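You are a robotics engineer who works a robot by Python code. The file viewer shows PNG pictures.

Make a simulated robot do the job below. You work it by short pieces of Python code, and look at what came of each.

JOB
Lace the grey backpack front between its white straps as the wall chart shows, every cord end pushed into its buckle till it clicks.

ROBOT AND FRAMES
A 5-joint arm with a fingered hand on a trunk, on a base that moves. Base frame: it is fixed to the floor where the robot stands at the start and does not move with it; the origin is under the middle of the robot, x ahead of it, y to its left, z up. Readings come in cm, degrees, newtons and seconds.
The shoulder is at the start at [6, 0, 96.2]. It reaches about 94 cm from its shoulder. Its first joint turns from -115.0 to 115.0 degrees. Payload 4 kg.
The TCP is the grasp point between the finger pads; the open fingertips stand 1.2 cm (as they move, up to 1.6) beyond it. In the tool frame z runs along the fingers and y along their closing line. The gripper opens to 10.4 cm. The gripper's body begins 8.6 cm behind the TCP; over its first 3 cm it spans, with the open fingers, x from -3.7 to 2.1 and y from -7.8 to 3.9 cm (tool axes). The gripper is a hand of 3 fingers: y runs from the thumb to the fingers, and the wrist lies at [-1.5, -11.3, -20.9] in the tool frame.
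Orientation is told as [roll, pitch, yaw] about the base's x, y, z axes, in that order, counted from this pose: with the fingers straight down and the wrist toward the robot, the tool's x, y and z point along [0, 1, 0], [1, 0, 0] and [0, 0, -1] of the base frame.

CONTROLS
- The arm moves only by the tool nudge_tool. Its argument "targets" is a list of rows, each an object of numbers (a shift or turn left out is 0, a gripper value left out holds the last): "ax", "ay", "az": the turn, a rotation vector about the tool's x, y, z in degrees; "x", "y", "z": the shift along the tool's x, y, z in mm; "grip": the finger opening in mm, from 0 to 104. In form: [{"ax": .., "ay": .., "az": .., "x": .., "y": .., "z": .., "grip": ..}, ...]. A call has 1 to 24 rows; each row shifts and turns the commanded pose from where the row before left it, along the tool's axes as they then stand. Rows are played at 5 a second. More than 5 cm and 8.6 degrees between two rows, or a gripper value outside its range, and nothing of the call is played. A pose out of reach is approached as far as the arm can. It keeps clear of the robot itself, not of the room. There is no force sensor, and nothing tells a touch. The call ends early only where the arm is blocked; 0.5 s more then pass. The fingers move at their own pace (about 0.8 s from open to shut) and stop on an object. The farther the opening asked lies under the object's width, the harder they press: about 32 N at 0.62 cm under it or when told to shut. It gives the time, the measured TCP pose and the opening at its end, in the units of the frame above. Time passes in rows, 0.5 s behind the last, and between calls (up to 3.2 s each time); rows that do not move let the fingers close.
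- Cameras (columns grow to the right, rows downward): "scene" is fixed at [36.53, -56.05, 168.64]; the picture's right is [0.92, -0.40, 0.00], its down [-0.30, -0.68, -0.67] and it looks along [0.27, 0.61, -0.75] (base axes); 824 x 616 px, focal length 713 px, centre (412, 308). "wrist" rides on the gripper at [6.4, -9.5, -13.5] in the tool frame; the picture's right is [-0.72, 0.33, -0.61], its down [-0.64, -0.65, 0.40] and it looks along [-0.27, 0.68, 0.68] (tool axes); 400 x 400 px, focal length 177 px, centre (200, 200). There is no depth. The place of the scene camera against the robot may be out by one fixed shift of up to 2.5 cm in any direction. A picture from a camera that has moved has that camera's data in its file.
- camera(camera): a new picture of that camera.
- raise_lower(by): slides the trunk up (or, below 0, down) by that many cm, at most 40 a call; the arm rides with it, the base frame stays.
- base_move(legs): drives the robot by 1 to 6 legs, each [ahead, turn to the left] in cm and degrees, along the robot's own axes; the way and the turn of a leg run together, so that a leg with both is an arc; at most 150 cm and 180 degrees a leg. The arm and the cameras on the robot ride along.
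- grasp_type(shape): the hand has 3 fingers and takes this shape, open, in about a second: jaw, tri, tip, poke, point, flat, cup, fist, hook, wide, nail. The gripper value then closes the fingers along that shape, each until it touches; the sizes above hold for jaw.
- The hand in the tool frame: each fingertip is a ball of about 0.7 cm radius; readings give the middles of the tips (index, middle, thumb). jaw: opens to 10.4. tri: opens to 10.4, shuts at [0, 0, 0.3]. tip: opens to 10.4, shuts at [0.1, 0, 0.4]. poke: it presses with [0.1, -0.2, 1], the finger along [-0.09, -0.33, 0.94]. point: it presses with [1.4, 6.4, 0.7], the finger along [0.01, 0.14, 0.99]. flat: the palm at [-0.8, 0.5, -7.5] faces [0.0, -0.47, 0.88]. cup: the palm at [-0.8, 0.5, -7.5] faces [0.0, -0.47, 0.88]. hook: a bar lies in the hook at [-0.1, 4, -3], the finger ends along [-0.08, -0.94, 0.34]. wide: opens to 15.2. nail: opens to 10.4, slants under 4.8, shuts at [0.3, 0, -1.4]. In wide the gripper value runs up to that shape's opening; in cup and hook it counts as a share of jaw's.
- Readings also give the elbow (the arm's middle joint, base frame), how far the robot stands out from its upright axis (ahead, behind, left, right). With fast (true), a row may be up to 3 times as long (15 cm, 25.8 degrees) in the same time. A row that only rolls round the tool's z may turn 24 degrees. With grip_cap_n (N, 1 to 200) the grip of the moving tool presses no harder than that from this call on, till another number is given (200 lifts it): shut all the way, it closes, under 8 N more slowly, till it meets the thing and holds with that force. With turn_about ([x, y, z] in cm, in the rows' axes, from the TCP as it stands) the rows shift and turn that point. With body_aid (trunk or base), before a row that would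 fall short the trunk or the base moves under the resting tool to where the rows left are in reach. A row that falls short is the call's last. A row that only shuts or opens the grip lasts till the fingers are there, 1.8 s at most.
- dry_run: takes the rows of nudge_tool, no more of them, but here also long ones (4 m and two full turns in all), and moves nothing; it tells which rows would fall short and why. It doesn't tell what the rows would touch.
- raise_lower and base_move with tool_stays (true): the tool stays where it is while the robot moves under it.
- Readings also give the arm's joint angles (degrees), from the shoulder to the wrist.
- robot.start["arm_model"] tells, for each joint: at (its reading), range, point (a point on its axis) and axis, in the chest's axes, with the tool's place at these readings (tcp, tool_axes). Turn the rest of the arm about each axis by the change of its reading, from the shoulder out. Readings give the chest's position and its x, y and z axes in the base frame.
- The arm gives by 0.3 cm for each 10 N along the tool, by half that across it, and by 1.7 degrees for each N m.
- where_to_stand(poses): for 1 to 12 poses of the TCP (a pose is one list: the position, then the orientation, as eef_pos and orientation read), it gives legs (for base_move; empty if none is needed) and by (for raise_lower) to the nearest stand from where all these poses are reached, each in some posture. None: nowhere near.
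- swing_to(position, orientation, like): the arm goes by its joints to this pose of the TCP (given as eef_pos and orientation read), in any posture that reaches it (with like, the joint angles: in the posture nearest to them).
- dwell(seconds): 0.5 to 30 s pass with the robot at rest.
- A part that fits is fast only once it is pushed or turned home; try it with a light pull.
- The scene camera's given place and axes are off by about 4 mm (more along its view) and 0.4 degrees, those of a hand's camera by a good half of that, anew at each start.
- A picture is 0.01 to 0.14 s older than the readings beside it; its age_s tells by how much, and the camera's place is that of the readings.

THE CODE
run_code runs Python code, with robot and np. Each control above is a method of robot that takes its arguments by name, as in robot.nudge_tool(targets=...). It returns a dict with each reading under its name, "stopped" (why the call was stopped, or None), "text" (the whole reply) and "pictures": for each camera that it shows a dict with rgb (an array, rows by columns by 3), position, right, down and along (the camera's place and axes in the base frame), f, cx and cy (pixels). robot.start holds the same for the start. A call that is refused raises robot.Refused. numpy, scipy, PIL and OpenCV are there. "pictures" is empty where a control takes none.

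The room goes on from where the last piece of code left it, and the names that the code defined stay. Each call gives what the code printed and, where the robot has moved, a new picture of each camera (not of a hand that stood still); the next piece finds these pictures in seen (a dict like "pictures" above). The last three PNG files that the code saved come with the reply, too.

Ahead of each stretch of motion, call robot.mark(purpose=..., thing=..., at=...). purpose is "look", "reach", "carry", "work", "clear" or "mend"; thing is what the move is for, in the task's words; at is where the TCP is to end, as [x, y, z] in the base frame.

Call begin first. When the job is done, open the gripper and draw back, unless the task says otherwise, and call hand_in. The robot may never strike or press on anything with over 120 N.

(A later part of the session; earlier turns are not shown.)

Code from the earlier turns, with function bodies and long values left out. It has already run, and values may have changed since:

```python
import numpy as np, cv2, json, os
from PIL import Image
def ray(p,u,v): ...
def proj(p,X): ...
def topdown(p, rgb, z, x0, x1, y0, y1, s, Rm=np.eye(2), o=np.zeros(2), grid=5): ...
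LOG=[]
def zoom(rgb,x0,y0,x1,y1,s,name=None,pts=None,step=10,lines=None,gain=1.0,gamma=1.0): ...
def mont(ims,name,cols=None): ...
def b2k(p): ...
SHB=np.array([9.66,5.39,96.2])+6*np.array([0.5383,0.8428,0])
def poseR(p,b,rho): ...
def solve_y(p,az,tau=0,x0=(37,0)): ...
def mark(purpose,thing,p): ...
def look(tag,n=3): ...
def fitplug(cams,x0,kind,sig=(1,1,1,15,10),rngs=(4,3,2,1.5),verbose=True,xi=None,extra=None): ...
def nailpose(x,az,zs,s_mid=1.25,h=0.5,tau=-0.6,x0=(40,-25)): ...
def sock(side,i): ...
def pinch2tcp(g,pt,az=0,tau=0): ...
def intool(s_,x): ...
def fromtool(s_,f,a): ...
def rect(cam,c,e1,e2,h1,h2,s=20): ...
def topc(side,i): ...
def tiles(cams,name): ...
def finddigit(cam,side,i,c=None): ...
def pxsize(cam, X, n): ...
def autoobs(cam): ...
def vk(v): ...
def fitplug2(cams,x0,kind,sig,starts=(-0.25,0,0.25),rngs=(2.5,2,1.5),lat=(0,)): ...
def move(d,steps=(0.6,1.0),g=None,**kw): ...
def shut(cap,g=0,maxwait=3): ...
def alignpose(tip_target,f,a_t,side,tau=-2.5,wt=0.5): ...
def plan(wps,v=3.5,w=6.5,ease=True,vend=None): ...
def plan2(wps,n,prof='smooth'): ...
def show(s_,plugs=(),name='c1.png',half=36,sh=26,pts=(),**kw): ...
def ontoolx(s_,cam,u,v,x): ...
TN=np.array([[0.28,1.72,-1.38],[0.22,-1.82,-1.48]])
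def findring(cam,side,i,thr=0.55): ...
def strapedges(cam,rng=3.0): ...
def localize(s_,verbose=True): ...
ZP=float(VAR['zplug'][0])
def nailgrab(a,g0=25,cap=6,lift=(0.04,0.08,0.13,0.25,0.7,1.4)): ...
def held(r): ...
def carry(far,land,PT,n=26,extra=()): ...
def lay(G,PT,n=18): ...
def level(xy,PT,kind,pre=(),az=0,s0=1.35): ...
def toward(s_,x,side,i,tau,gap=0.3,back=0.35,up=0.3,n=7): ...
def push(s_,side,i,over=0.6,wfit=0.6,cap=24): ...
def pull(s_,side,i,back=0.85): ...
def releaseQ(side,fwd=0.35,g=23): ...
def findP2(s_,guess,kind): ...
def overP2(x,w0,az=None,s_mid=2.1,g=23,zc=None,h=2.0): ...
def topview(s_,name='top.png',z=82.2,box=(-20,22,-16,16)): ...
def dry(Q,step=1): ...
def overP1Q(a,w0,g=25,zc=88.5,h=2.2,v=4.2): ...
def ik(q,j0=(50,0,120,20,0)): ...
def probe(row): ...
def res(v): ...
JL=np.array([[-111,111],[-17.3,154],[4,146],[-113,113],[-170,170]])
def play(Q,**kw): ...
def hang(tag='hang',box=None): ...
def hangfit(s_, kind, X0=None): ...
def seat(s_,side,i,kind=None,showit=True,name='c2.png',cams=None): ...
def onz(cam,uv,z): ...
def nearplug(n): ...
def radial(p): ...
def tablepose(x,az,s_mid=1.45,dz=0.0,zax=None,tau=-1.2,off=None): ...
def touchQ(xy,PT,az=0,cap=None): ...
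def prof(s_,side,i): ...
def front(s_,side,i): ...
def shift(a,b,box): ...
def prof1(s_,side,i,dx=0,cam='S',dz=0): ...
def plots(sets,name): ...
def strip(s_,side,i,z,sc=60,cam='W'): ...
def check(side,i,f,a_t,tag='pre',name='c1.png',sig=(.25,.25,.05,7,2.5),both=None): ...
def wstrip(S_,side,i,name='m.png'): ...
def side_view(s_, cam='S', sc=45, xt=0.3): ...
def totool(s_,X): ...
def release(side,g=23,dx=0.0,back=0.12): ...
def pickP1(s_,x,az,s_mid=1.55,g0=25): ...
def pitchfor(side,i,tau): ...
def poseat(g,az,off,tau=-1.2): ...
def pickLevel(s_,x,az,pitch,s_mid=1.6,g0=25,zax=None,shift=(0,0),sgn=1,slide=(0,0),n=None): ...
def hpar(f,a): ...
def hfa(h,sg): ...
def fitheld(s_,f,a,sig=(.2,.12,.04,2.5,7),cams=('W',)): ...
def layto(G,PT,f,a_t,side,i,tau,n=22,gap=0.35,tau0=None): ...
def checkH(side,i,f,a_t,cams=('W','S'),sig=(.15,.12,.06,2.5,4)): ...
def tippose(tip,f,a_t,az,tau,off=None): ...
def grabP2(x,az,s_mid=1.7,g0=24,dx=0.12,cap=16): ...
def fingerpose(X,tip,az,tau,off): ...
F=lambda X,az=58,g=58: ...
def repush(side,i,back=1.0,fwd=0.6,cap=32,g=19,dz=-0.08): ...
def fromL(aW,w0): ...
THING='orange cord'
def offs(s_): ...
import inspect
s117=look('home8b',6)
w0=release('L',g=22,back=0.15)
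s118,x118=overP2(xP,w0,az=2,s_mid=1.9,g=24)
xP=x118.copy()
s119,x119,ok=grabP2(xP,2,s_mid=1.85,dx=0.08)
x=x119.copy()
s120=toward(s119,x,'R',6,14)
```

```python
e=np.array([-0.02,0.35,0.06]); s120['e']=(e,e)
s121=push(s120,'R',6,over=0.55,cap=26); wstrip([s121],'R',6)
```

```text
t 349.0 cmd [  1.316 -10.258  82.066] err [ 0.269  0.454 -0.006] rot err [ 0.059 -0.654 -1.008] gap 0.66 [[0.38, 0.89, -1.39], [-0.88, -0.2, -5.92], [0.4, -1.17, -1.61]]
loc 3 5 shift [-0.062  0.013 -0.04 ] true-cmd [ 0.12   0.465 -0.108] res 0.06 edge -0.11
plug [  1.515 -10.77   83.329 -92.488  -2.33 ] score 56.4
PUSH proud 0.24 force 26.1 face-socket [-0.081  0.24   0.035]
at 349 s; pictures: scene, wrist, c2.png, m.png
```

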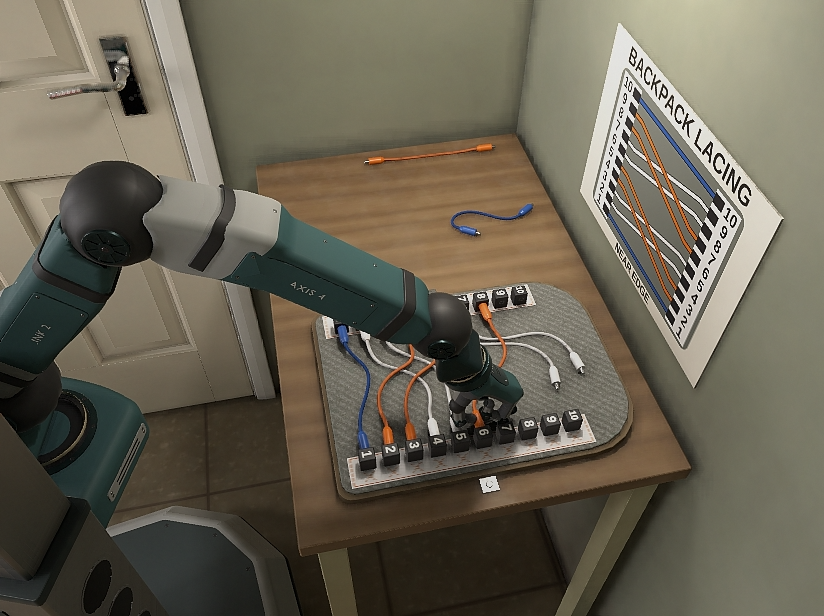

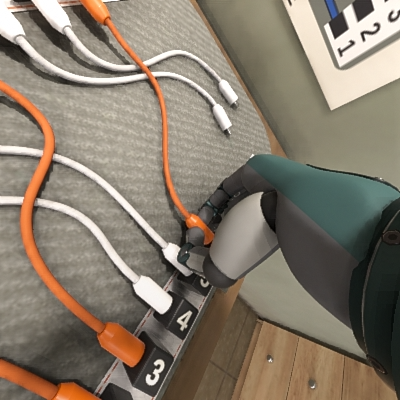

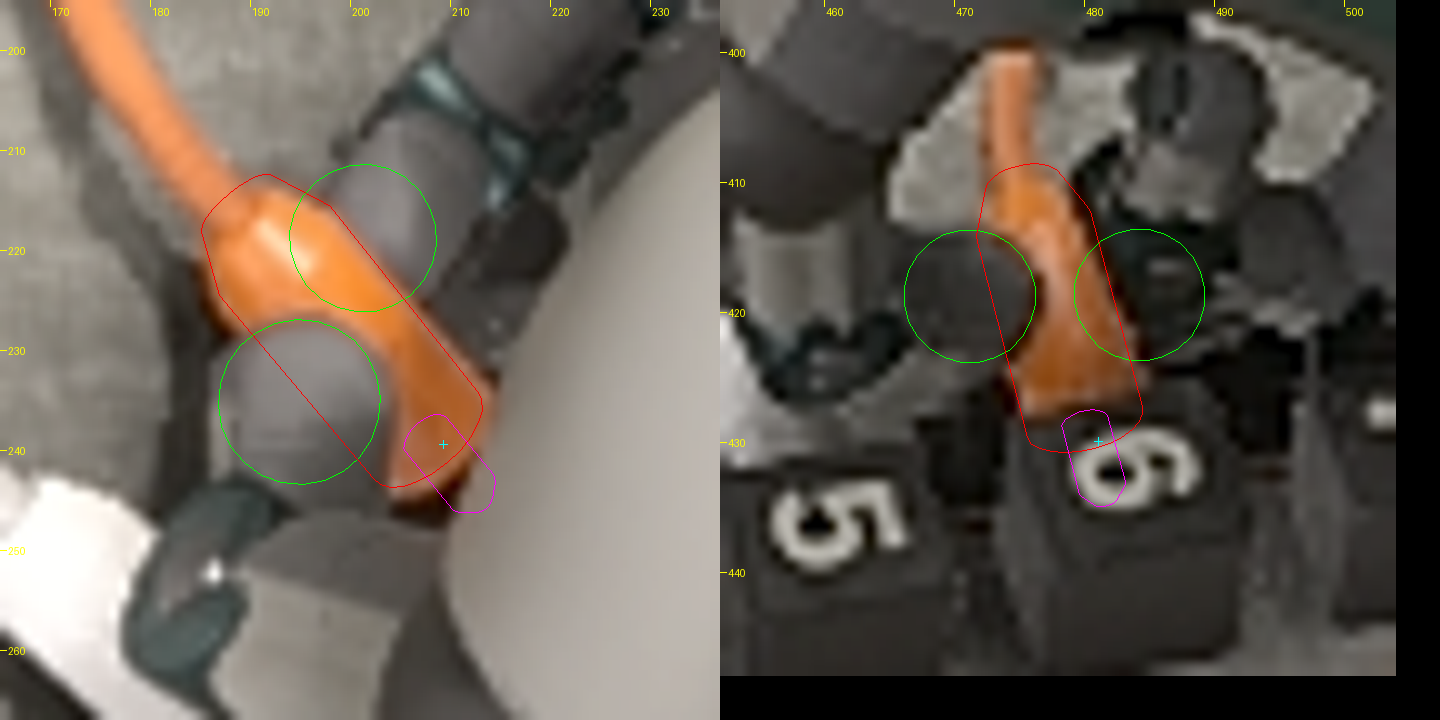

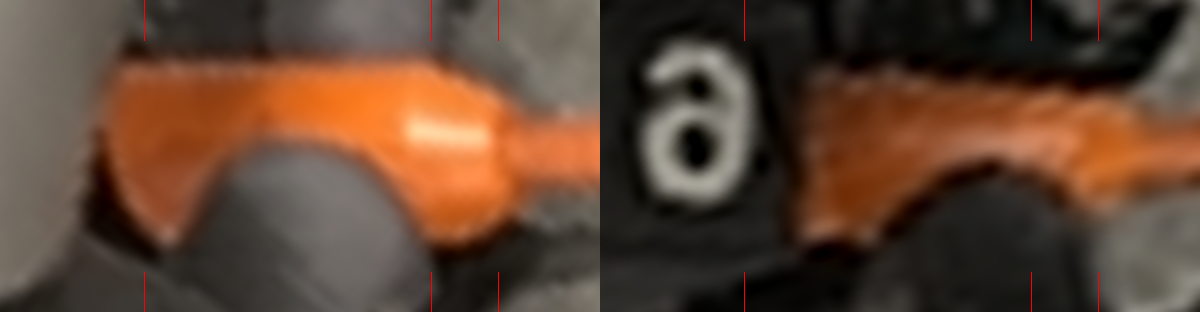

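```python
H=[s for s in LOG if s['tag'].startswith('homeR')]
sel=[s for s in H if s['tag'] in('homeR3','homeR2','homeR1','homeR6')]
Image.fromarray(np.vstack([np.hstack([strip(s,'R',int(s['tag'][-1]),83.29),strip(s,'R',int(s['tag'][-1]),83.29,cam='S')]) for s in sel])).save('m.png'); print([s['tag'] for s in sel])
for s in sel: print(s['T'][0],s['T'][2],s['W']['position'])
Image.fromarray(np.vstack([np.hstack([strip(s121,'R',i,83.29),strip(s121,'R',i,83.29,cam='S')]) for i in (6,4,3,2)])).save('m2.png')
```

```text
['homeR3', 'homeR2', 'homeR1', 'homeR6']
[-6.894 -9.18  83.409] [-8.949 -9.07  83.227] [-19.329  -1.387  91.976]
[-10.179  -9.509  83.55 ] [-12.281  -9.402  83.371] [-22.432  -1.326  92.155]
[-13.427  -9.428  83.534] [-15.522  -9.338  83.443] [-25.272  -1.075  92.406]
[ 2.59  -9.202 83.047] [ 0.641 -9.256 83.747] [-5.102 -2.531 96.571]
at 349 s; pictures: m.png, m2.png
```

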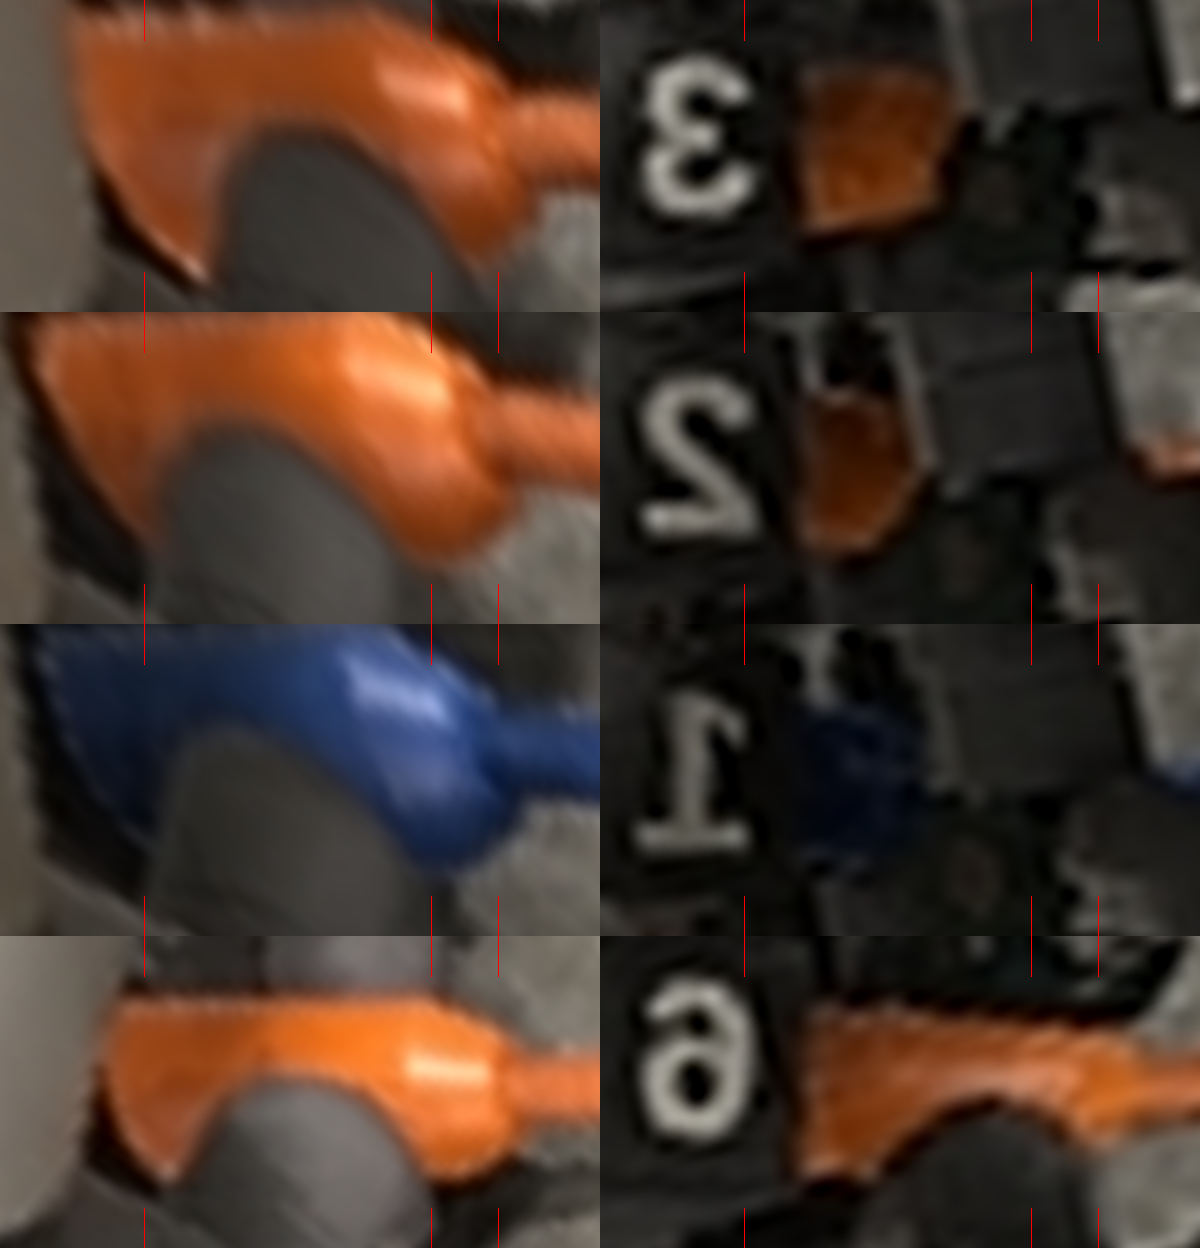

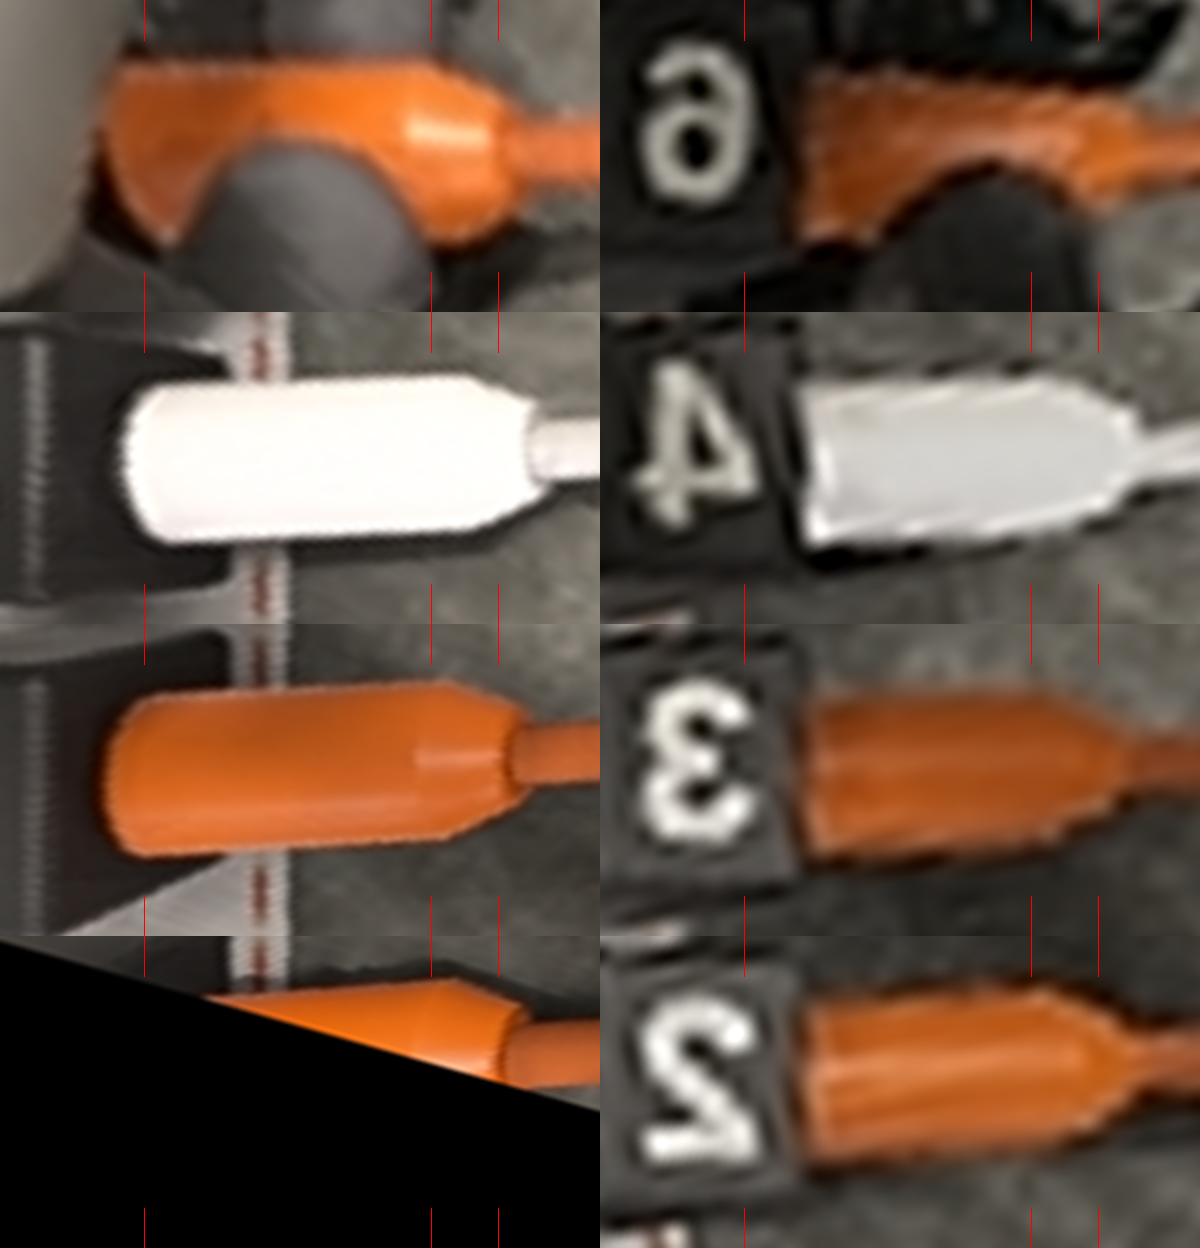

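```python
SV=s121['S']
Image.fromarray(topdown(SV,SV['rgb'],80.13,-30,34,22,66,16,grid=4)).save('top.png')
x=nearplug('O4n'); print(x, radial(x), b2k(SHB))
xO=fitplug2([SV],[x[0],x[1],ZP,x[3],0],'o',(.5,.5,.02,8,.5),lat=(-.2,0,.2))
print(JL, TN)
for s in LOG[-22:]: print(s['tag'], np.round(s['cmd'][0],1) if 'cmd' in s else '', round(s['r']['time_s'],1))
```

```text
[ -2.56   54.828  80.764 179.245   0.   ] 46.15268273034709 [-55.849  -0.65   96.2  ]
plug [ -2.531  54.671  80.763 182.607  -0.016] score 22.0
[[-111.   111. ]
 [ -17.3  154. ]
 [   4.   146.3]
 [-113.   113. ]
 [-170.   170. ]] [[ 0.28  1.72 -1.38]
 [ 0.22 -1.82 -1.48]]
regrip [ 1.6  8.9 82. ] 289.7
home2L6 [ 1.6  9.5 82. ] 290.7
overW2 [-4. 23. 82.] 295.3
lev [-5.  23.5 79.4] 301.0
hang [ 19.4  -2.2 104.8] 306.2
hang [ 19.4  -2.2 104.8] 306.2
hang [ 19.4  -2.2 104.8] 306.2
preL7 [ 4.7  8.4 82. ] 312.9
homeL7 [ 4.7 10.1 82. ] 314.8
overO2 [ 3.4 27.5 82. ] 320.0
lev [ 2.6 28.  79.3] 326.0
hang [  4.8  -7.8 105.3] 331.2
hang [  4.8  -7.8 105.3] 331.2
hang [  4.8  -7.8 105.3] 331.2
ctx [  4.8  -7.8 105.3] 331.2
preL8 [ 7.9  7.9 82. ] 337.6
homeL8 [ 7.9  9.8 82. ] 339.3
home8b [ 7.9  9.8 82. ] 339.3
overP2 [ 4.9 -7.1 83. ] 342.3
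grabP2 [ 4.9 -7.3 81.1] 345.5
preR6 [ 1.3 -8.5 82.1] 347.3
homeR6 [  1.3 -10.3  82.1] 349.0
at 349 s; pictures: top.png
```

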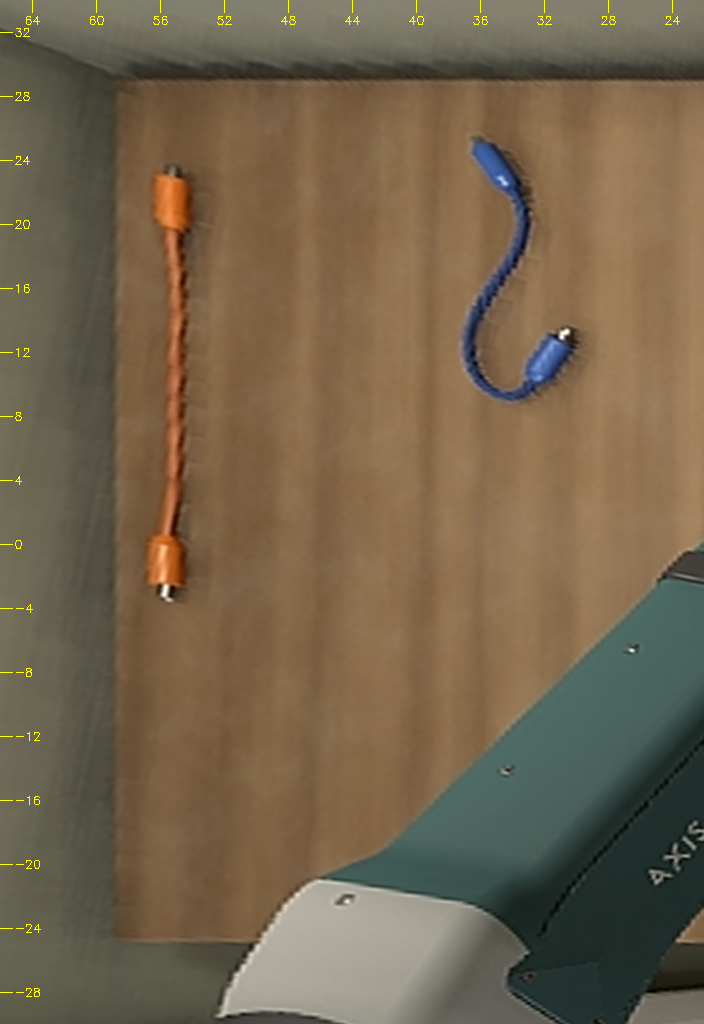

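```python
def toolplane(s_,xt=0.3,sc=40,cam='S'):
    ys=np.arange(-8,10,1/sc); zs=np.arange(-13,2,1/sc); Y,Z=np.meshgrid(ys,zs)
    Pn=s_['p']+np.stack([Y*0+xt,Y,Z],-1)@s_['R'].T; uv=proj(s_[cam],Pn).astype(np.float32)
    im=cv2.remap(s_[cam]['rgb'],uv[...,0]-.5,uv[...,1]-.5,cv2.INTER_CUBIC); im=(255*(im/255.)**0.7).astype(np.uint8)
    for y in range(-8,10,2):
        cv2.line(im,(int((y+8)*sc),0),(int((y+8)*sc),im.shape[0]),(255,255,0),1); cv2.putText(im,str(y),(int((y+8)*sc)+2,12),0,0.45,(255,255,0))
    for z in range(-12,2,2):
        cv2.line(im,(0,int((z+13)*sc)),(im.shape[1],int((z+13)*sc)),(255,255,0),1); cv2.putText(im,str(z),(2,int((z+13)*sc)-2),0,0.45,(255,255,0))
    d=s_['R'].T@(s_[cam]['position']-s_['p']); print(s_['tag'],'view dir in tool',np.round(d/np.linalg.norm(d),2),s_['r']['fingertips'])
    return im
sO=[s for s in LOG if s['tag']=='overO2'][-1]; sW=[s for s in LOG if s['tag']=='overW2'][-1]; sH=[s for s in LOG if s['tag']=='hang'][-4]
Image.fromarray(np.vstack([np.hstack([toolplane(s118),toolplane(s120)]),np.hstack([toolplane(sO),toolplane(sH)])])).save('m.png')
```

```text
overP2 view dir in tool [-0.6  -0.23 -0.76] [[0.13, 2.06, -1.39], [-0.9, -0.39, -4.75], [0.23, -2.01, -1.49]]
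preR6 view dir in tool [-0.57 -0.41 -0.72] [[0.34, 0.95, -1.31], [-0.89, -0.33, -5.78], [0.27, -1.22, -1.63]]
overO2 view dir in tool [-0.53 -0.7  -0.48] [[0.22, 1.97, -1.45], [-0.77, -0.45, -4.68], [0.23, -2.02, -1.45]]
hang view dir in tool [-0.64 -0.31 -0.7 ] [[0.29, 0.93, -1.29], [-0.78, -0.28, -5.71], [0.21, -1.4, -1.5]]
at 349 s; pictures: m.png
```

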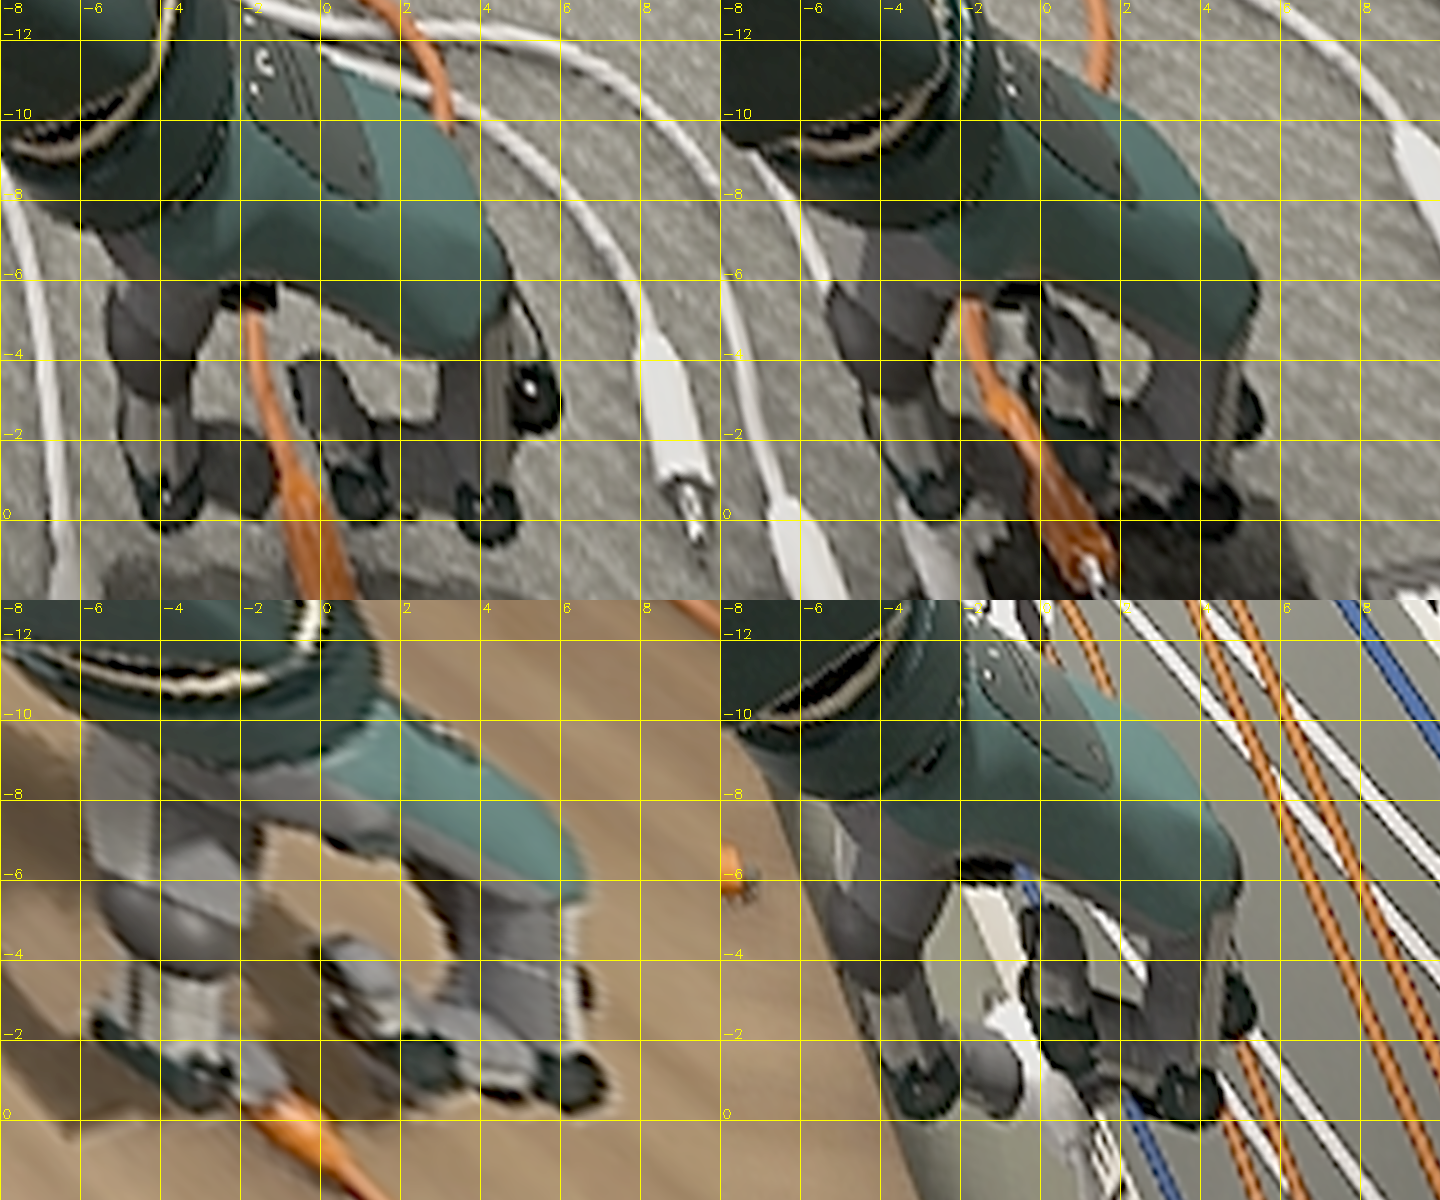

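```python
SV=look('wall',6)['S']
a=zoom(SV['rgb'],225,340,305,420,9,gamma=0.7); b=zoom(SV['rgb'],480,0,560,150,5,gamma=0.8,gain=1.2)
mont([a,b],'m.png')
for uv in [(533,0),(523,70),(515,130)]:
    d=ray(SV,*uv); print(uv,d, d[0]/d[1])
print(SV['position'])
```

```text
(533, 0) (array([-18.88 , -60.049, 167.846]), array([ 0.34 ,  0.841, -0.421])) [ -55.541  -71.397 -398.867]
(523, 70) (array([-18.88 , -60.049, 167.846]), array([ 0.324,  0.805, -0.496])) [ -58.211  -74.567 -338.209]
(515, 130) (array([-18.88 , -60.049, 167.846]), array([ 0.309,  0.768, -0.562])) [ -61.125  -78.233 -298.847]
[-18.88  -60.049 167.846]
at 349 s; pictures: m.png
```

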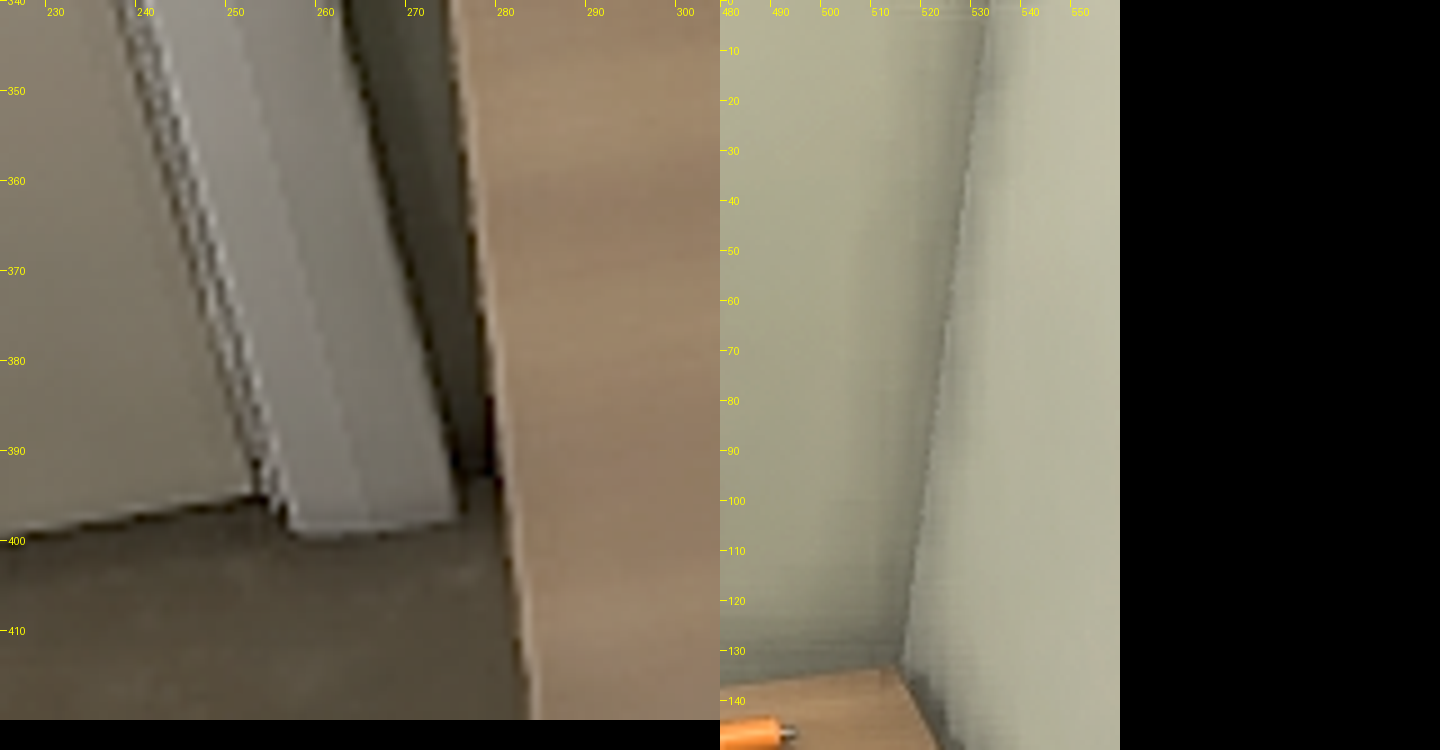

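```python
for uv in [(277.5,392.7),(266,399),(240,397.8),(150,413)]: print(uv,onz(SV,*uv,0.0))
for uv in [(533,5),(527,50),(516.8,130)]:
    o,d=ray(SV,*uv); print(uv,d[0]/d[1],[round(o[1]+(X-o[0])*d[1]/d[0],1) for X in (29.5,30,30.5,31)])
print(onz(SV,515.5,132.7,80.13), onz(SV,257,165.5,80.13))
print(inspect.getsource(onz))
```

```text
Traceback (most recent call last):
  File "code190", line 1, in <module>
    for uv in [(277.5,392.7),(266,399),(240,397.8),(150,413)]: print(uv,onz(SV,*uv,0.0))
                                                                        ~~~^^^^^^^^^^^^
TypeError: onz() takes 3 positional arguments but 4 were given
at 349 s; pictures: none, as the robot has not moved
```

```python
def oz(c,u,v,z):
    o,d=ray(c,u,v); return o+d*(z-o[2])/d[2]
for uv in [(277.5,392.7),(266,399),(240,397.8),(150,413)]: print(uv,oz(SV,*uv,0.0))
for uv in [(533,5),(527,50),(516.8,130)]:
    o,d=ray(SV,*uv); print(uv,d[0]/d[1],[round(o[1]+(X-o[0])*d[1]/d[0],1) for X in (29.5,30,30.5,31)])
print(oz(SV,515.5,132.7,80.13), oz(SV,257,165.5,80.13))
# far wall from the chart: triangulate chart corners scene <-> wrist
c=[s for s in LOG if s['tag']=='ctx'][-1]
print(c['W']['position'])
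a=zoom(c['W']['rgb'],180,160,230,210,10); b=zoom(SV['rgb'],670,360,720,410,10); a2=zoom(c['W']['rgb'],310,90,360,140,10); b2=zoom(SV['rgb'],750,190,800,240,10)
Image.fromarray(np.vstack([np.hstack([np.array(a),np.array(b)]),np.hstack([np.array(a2),np.array(b2)])])).save('m.png')
```

```text
(277.5, 392.7) [-31.408  61.252   0.   ]
(266, 399) [-34.768  59.78    0.   ]
(240, 397.8) [-41.909  61.727  -0.   ]
(150, 413) [-66.594  61.844   0.   ]
(533, 5) 0.4052328339535474 [np.float64(59.3), np.float64(60.6), np.float64(61.8), np.float64(63.0)]
(527, 50) 0.4051214845274413 [np.float64(59.4), np.float64(60.6), np.float64(61.8), np.float64(63.1)]
(516.8, 130) 0.4057641160188446 [np.float64(59.2), np.float64(60.4), np.float64(61.6), np.float64(62.9)]
[29.167 58.879 80.13 ] [-24.549  58.955  80.13 ]
[ -4.515  -0.298 118.059]
at 349 s; pictures: m.png
```

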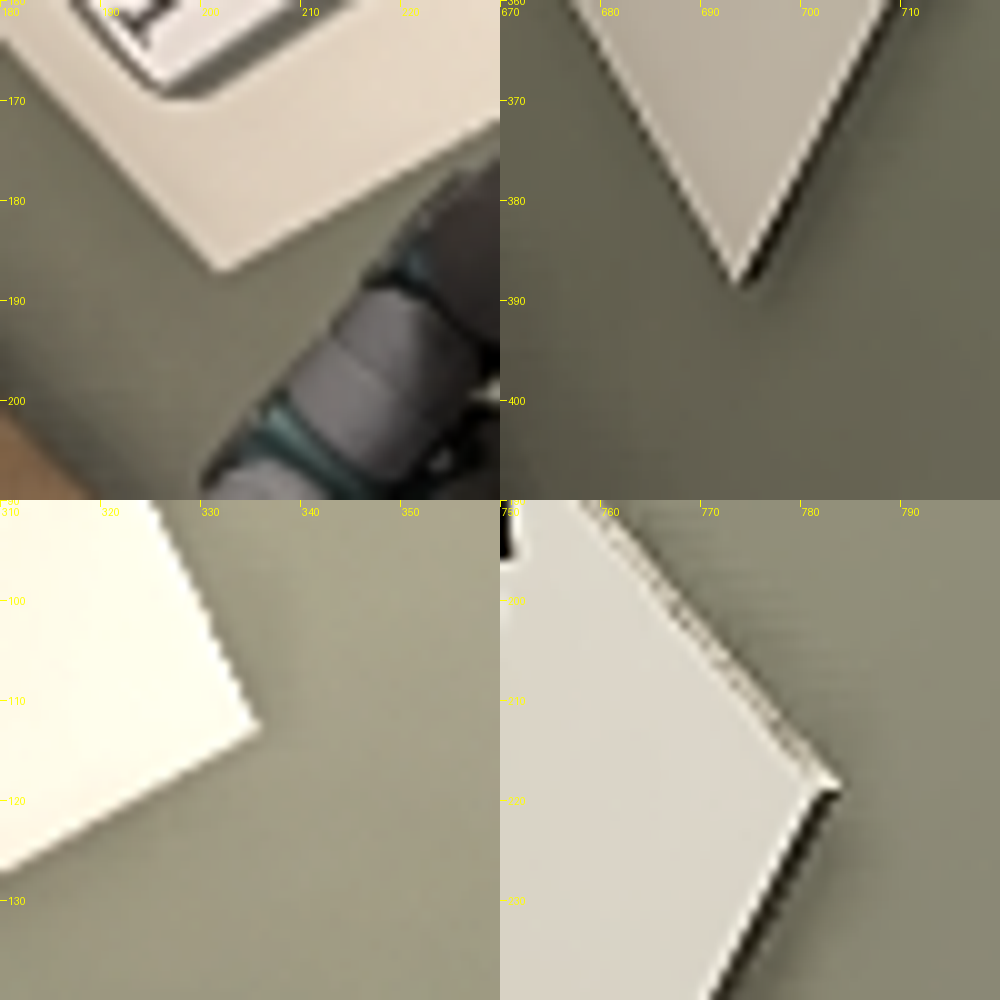

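```python
def tri2(c1,u1,c2,u2):
    A=np.zeros((3,3));B=np.zeros(3)
    for c_,u in ((c1,u1),(c2,u2)):
        o,d=ray(c_,*u); M=np.eye(3)-np.outer(d,d); A+=M; B+=M@o
    X=np.linalg.solve(A,B); return X,proj(c1,X)-u1,proj(c2,X)-u2
print(tri2(c['W'],(202,187.3),SV,(693.6,388.6)))
print(tri2(c['W'],(336.2,112.8),SV,(781.6,219)))
xO=np.array([-2.55,54.72,ZP,181,0])
for az in (66,70,74,78,82):
    a=tablepose(xO,az,1.6); R=poseR(a[:3],a[3],a[4]); kn=a[:3]+R@np.array([1.0,5.45,-2.2]); cam=a[:3]+R@np.array([6.4,-9.5,-13.5]); hb=a[:3]+R@np.array([2.0,3.5,-7.5]); mk_=a[:3]+R@np.array([-1.2,4.1,-1.8])
    print(az,'knuckle y',round(kn[1]+0.85,2),'hand back',np.round(hb,1),'cam',np.round(cam,1),np.round(ik(a),1))
```

```text
(array([ 29.873, -14.101,  89.03 ]), array([-0.043,  0.094]), array([ 0.132, -0.159]))
(array([ 29.925, -14.068, 119.147]), array([-0.159,  0.267]), array([ 0.064, -0.376]))
pose [-0.373 54.519 79.453] b,rho 41.4 -26.6 lean -17.3 reach 65.6 misalign 25.0
66 knuckle y 60.97 hand back [-2.8 59.3 86.1] cam [-13.6  49.7  90.2] [ 23.6  60.4  52.1  26.1 -26.6]
pose [-0.285 54.535 79.498] b,rho 42.8 -31.7 lean -20.9 reach 65.2 misalign 21.0
70 knuckle y 61.06 hand back [-3.4 59.3 85.9] cam [-13.8  49.1  89.6] [ 23.4  59.5  54.3  23.4 -31.7]
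pose [-0.193 54.562 79.553] b,rho 44.6 -36.8 lean -24.9 reach 64.6 misalign 17.0
74 knuckle y 61.12 hand back [-4.  59.2 85.6] cam [-13.9  48.4  88.9] [ 23.2  58.5  56.9  20.  -36.8]
pose [-0.098 54.599 79.62 ] b,rho 46.8 -42.1 lean -29.3 reach 63.8 misalign 13.0
78 knuckle y 61.15 hand back [-4.7 59.  85.3] cam [-14.   47.7  88.1] [ 23.   57.4  60.   15.8 -42.1]
pose [ 0.001 54.648 79.703] b,rho 49.6 -47.6 lean -34.2 reach 62.9 misalign 9.0
82 knuckle y 61.16 hand back [-5.3 58.8 84.9] cam [-14.1  46.9  87.1] [ 22.7  56.2  63.6  10.6 -47.6]
at 349 s; pictures: none, as the robot has not moved
```

```python
xO=np.array([-2.55,54.72,ZP,181,0])
a=tablepose(xO,69,1.6); a[1]-=1.6; a[0]-=0.3; a[3:]=solve_y(a[:3],69,-1.2,(42,-30))
w0=release('R',g=22,back=0.3); w0[0][5]=24
mark('reach','orange cord',a+[0,0,2.2,0,0])
Q=overP1Q(a,w0,g=33,zc=88.5,v=4.4); print(len(Q)); r=play(Q)
s122=look('overO4',4)
x122=fitplug2([s122['W'],s122['S']],xO,'o',(.4,.4,.03,6,.5)); show(s122,[x122],half=45); topview(s122); print(s122['T'])
```

```text
pose [-0.308 54.53  79.486] b,rho 42.4 -30.4 lean -20.0 reach 65.3 misalign 22.0
t 350.0 cmd [ 1.316 -9.958 82.066] err [-0.059  0.161  0.254] rot err [-0.318 -0.605 -0.779] gap 2.37 [[0.12, 1.89, -1.36], [-0.88, -0.66, -5.29], [0.28, -1.93, -1.48]]
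17
t 354.0 cmd [-0.608 52.93  81.686] err [ 0.148  0.29  -0.086] rot err [ 0.018 -0.002  0.048] gap 3.34 [[0.22, 2.38, -1.35], [-0.9, -0.36, -4.72], [0.26, -2.43, -1.52]]
plug [ -2.647  54.899  80.763 178.744   0.072] score 55.3
[[-0.291 55.602 82.864]
 [-1.426 53.026 86.357]
 [-2.106 51.144 82.912]]
at 354 s; pictures: scene, wrist, c1.png, top.png
```

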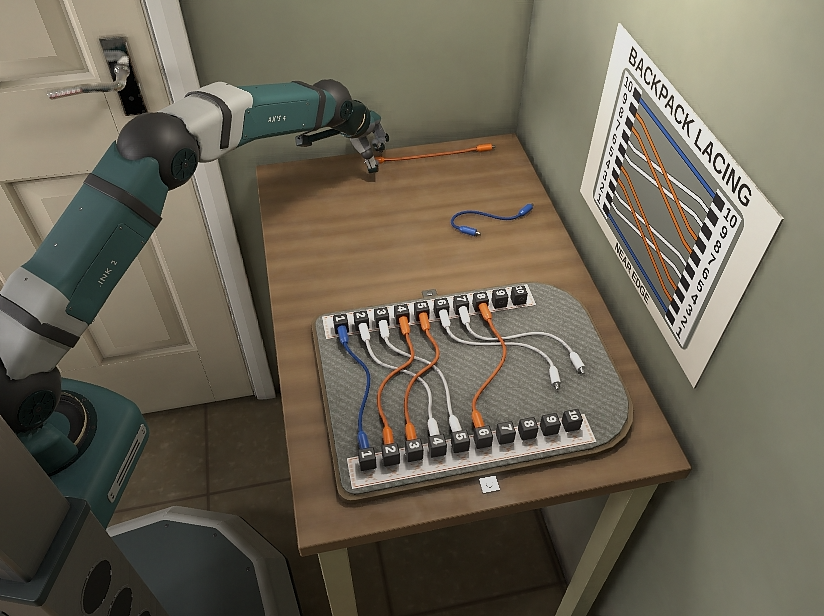

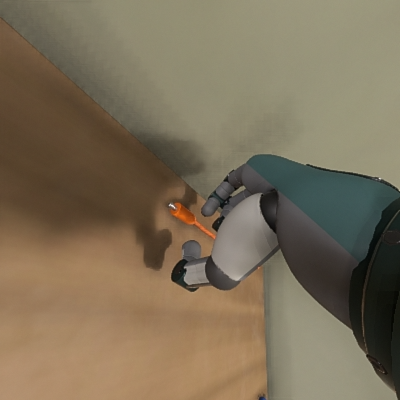

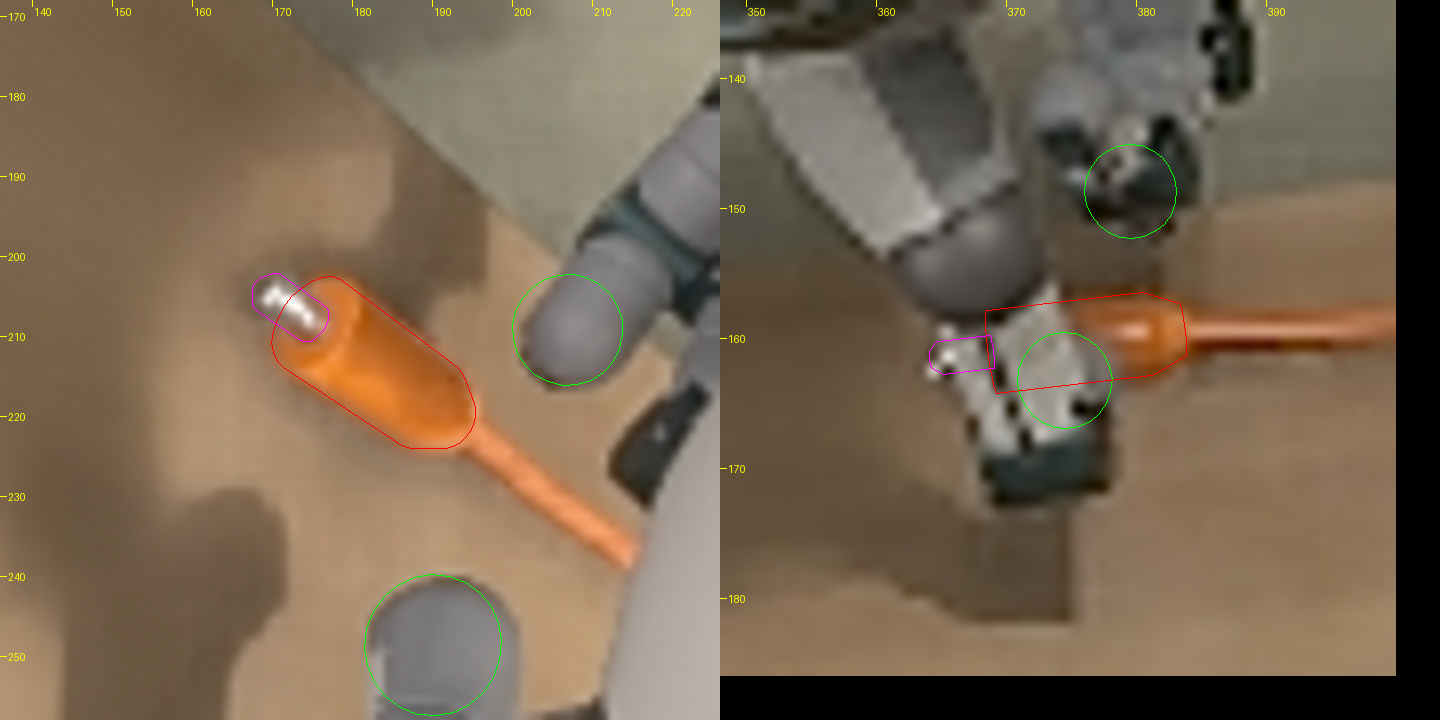

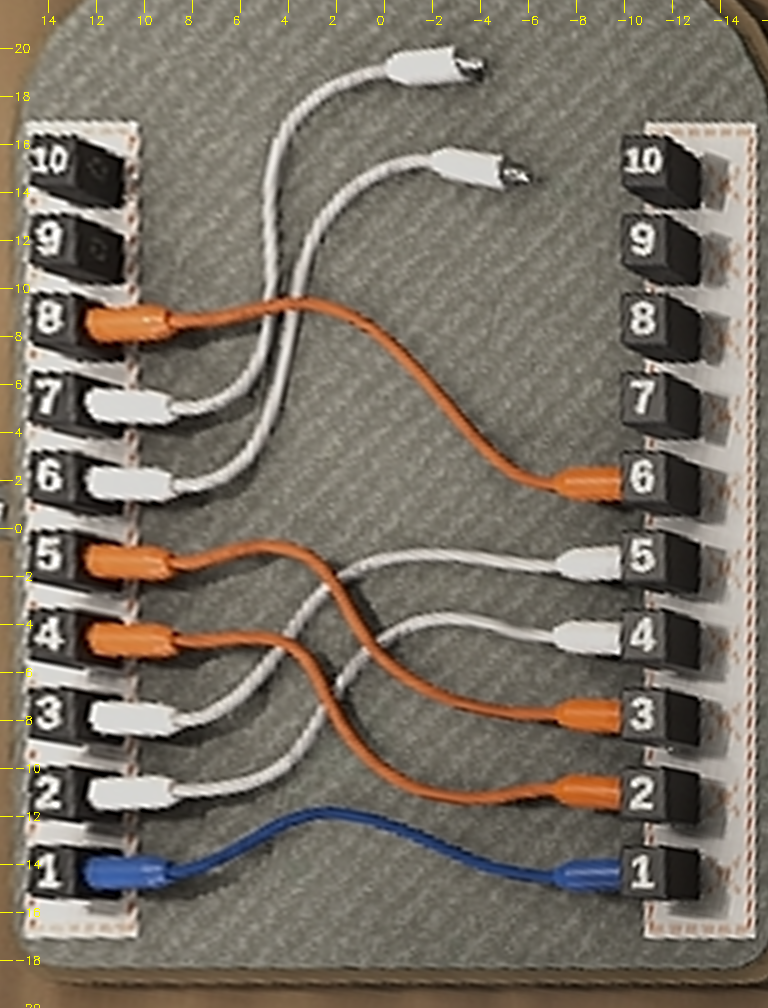

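```python
print(offs(s122))
s123,x123,ok=pickLevel(s122,x122,69,7.5,s_mid=1.65,g0=33,shift=(-0.1,-0.66),slide=(0.3,-1.2))
wstrip([s123],'R',5,'m.png')
Image.fromarray(np.vstack([strip(s123,'R',i,83.29,cam='S') for i in (6,5,4,3)])).save('m.png')
```

```text
[ 0.121  0.153 -0.082]
az 69 -> 33.0 lean -20.2 -> 7.5
t 358.2 cmd [-0.817 52.842 79.266] err [0.174 0.118 0.104] rot err [ 0.21 -0.1  -0.06] gap 0.92 [[0.43, 1.12, -1.44], [-0.84, -0.36, -5.32], [0.31, -1.23, -1.65]]
t 359.4 cmd [-0.817 52.842 79.386] err [0.186 0.11  0.004] rot err [ 0.209 -0.2   -0.06 ] gap 0.77 [[0.36, 1.04, -1.39], [-0.89, -0.3, -5.85], [0.13, -1.3, -1.53]]
tips apart 2.36
tips [ 0.005 53.615 80.811] [-1.823 52.131 80.877]
plug [ -1.908  53.98   80.77  129.784  -0.284] score 38.1
(array([ 1.697, -0.364, -1.201]), array([ 0.985, -0.117,  0.131]), np.float64(7.501965210185322), np.float64(-6.769851382665855))
at 359 s; pictures: scene, wrist, c1.png, m.png
```

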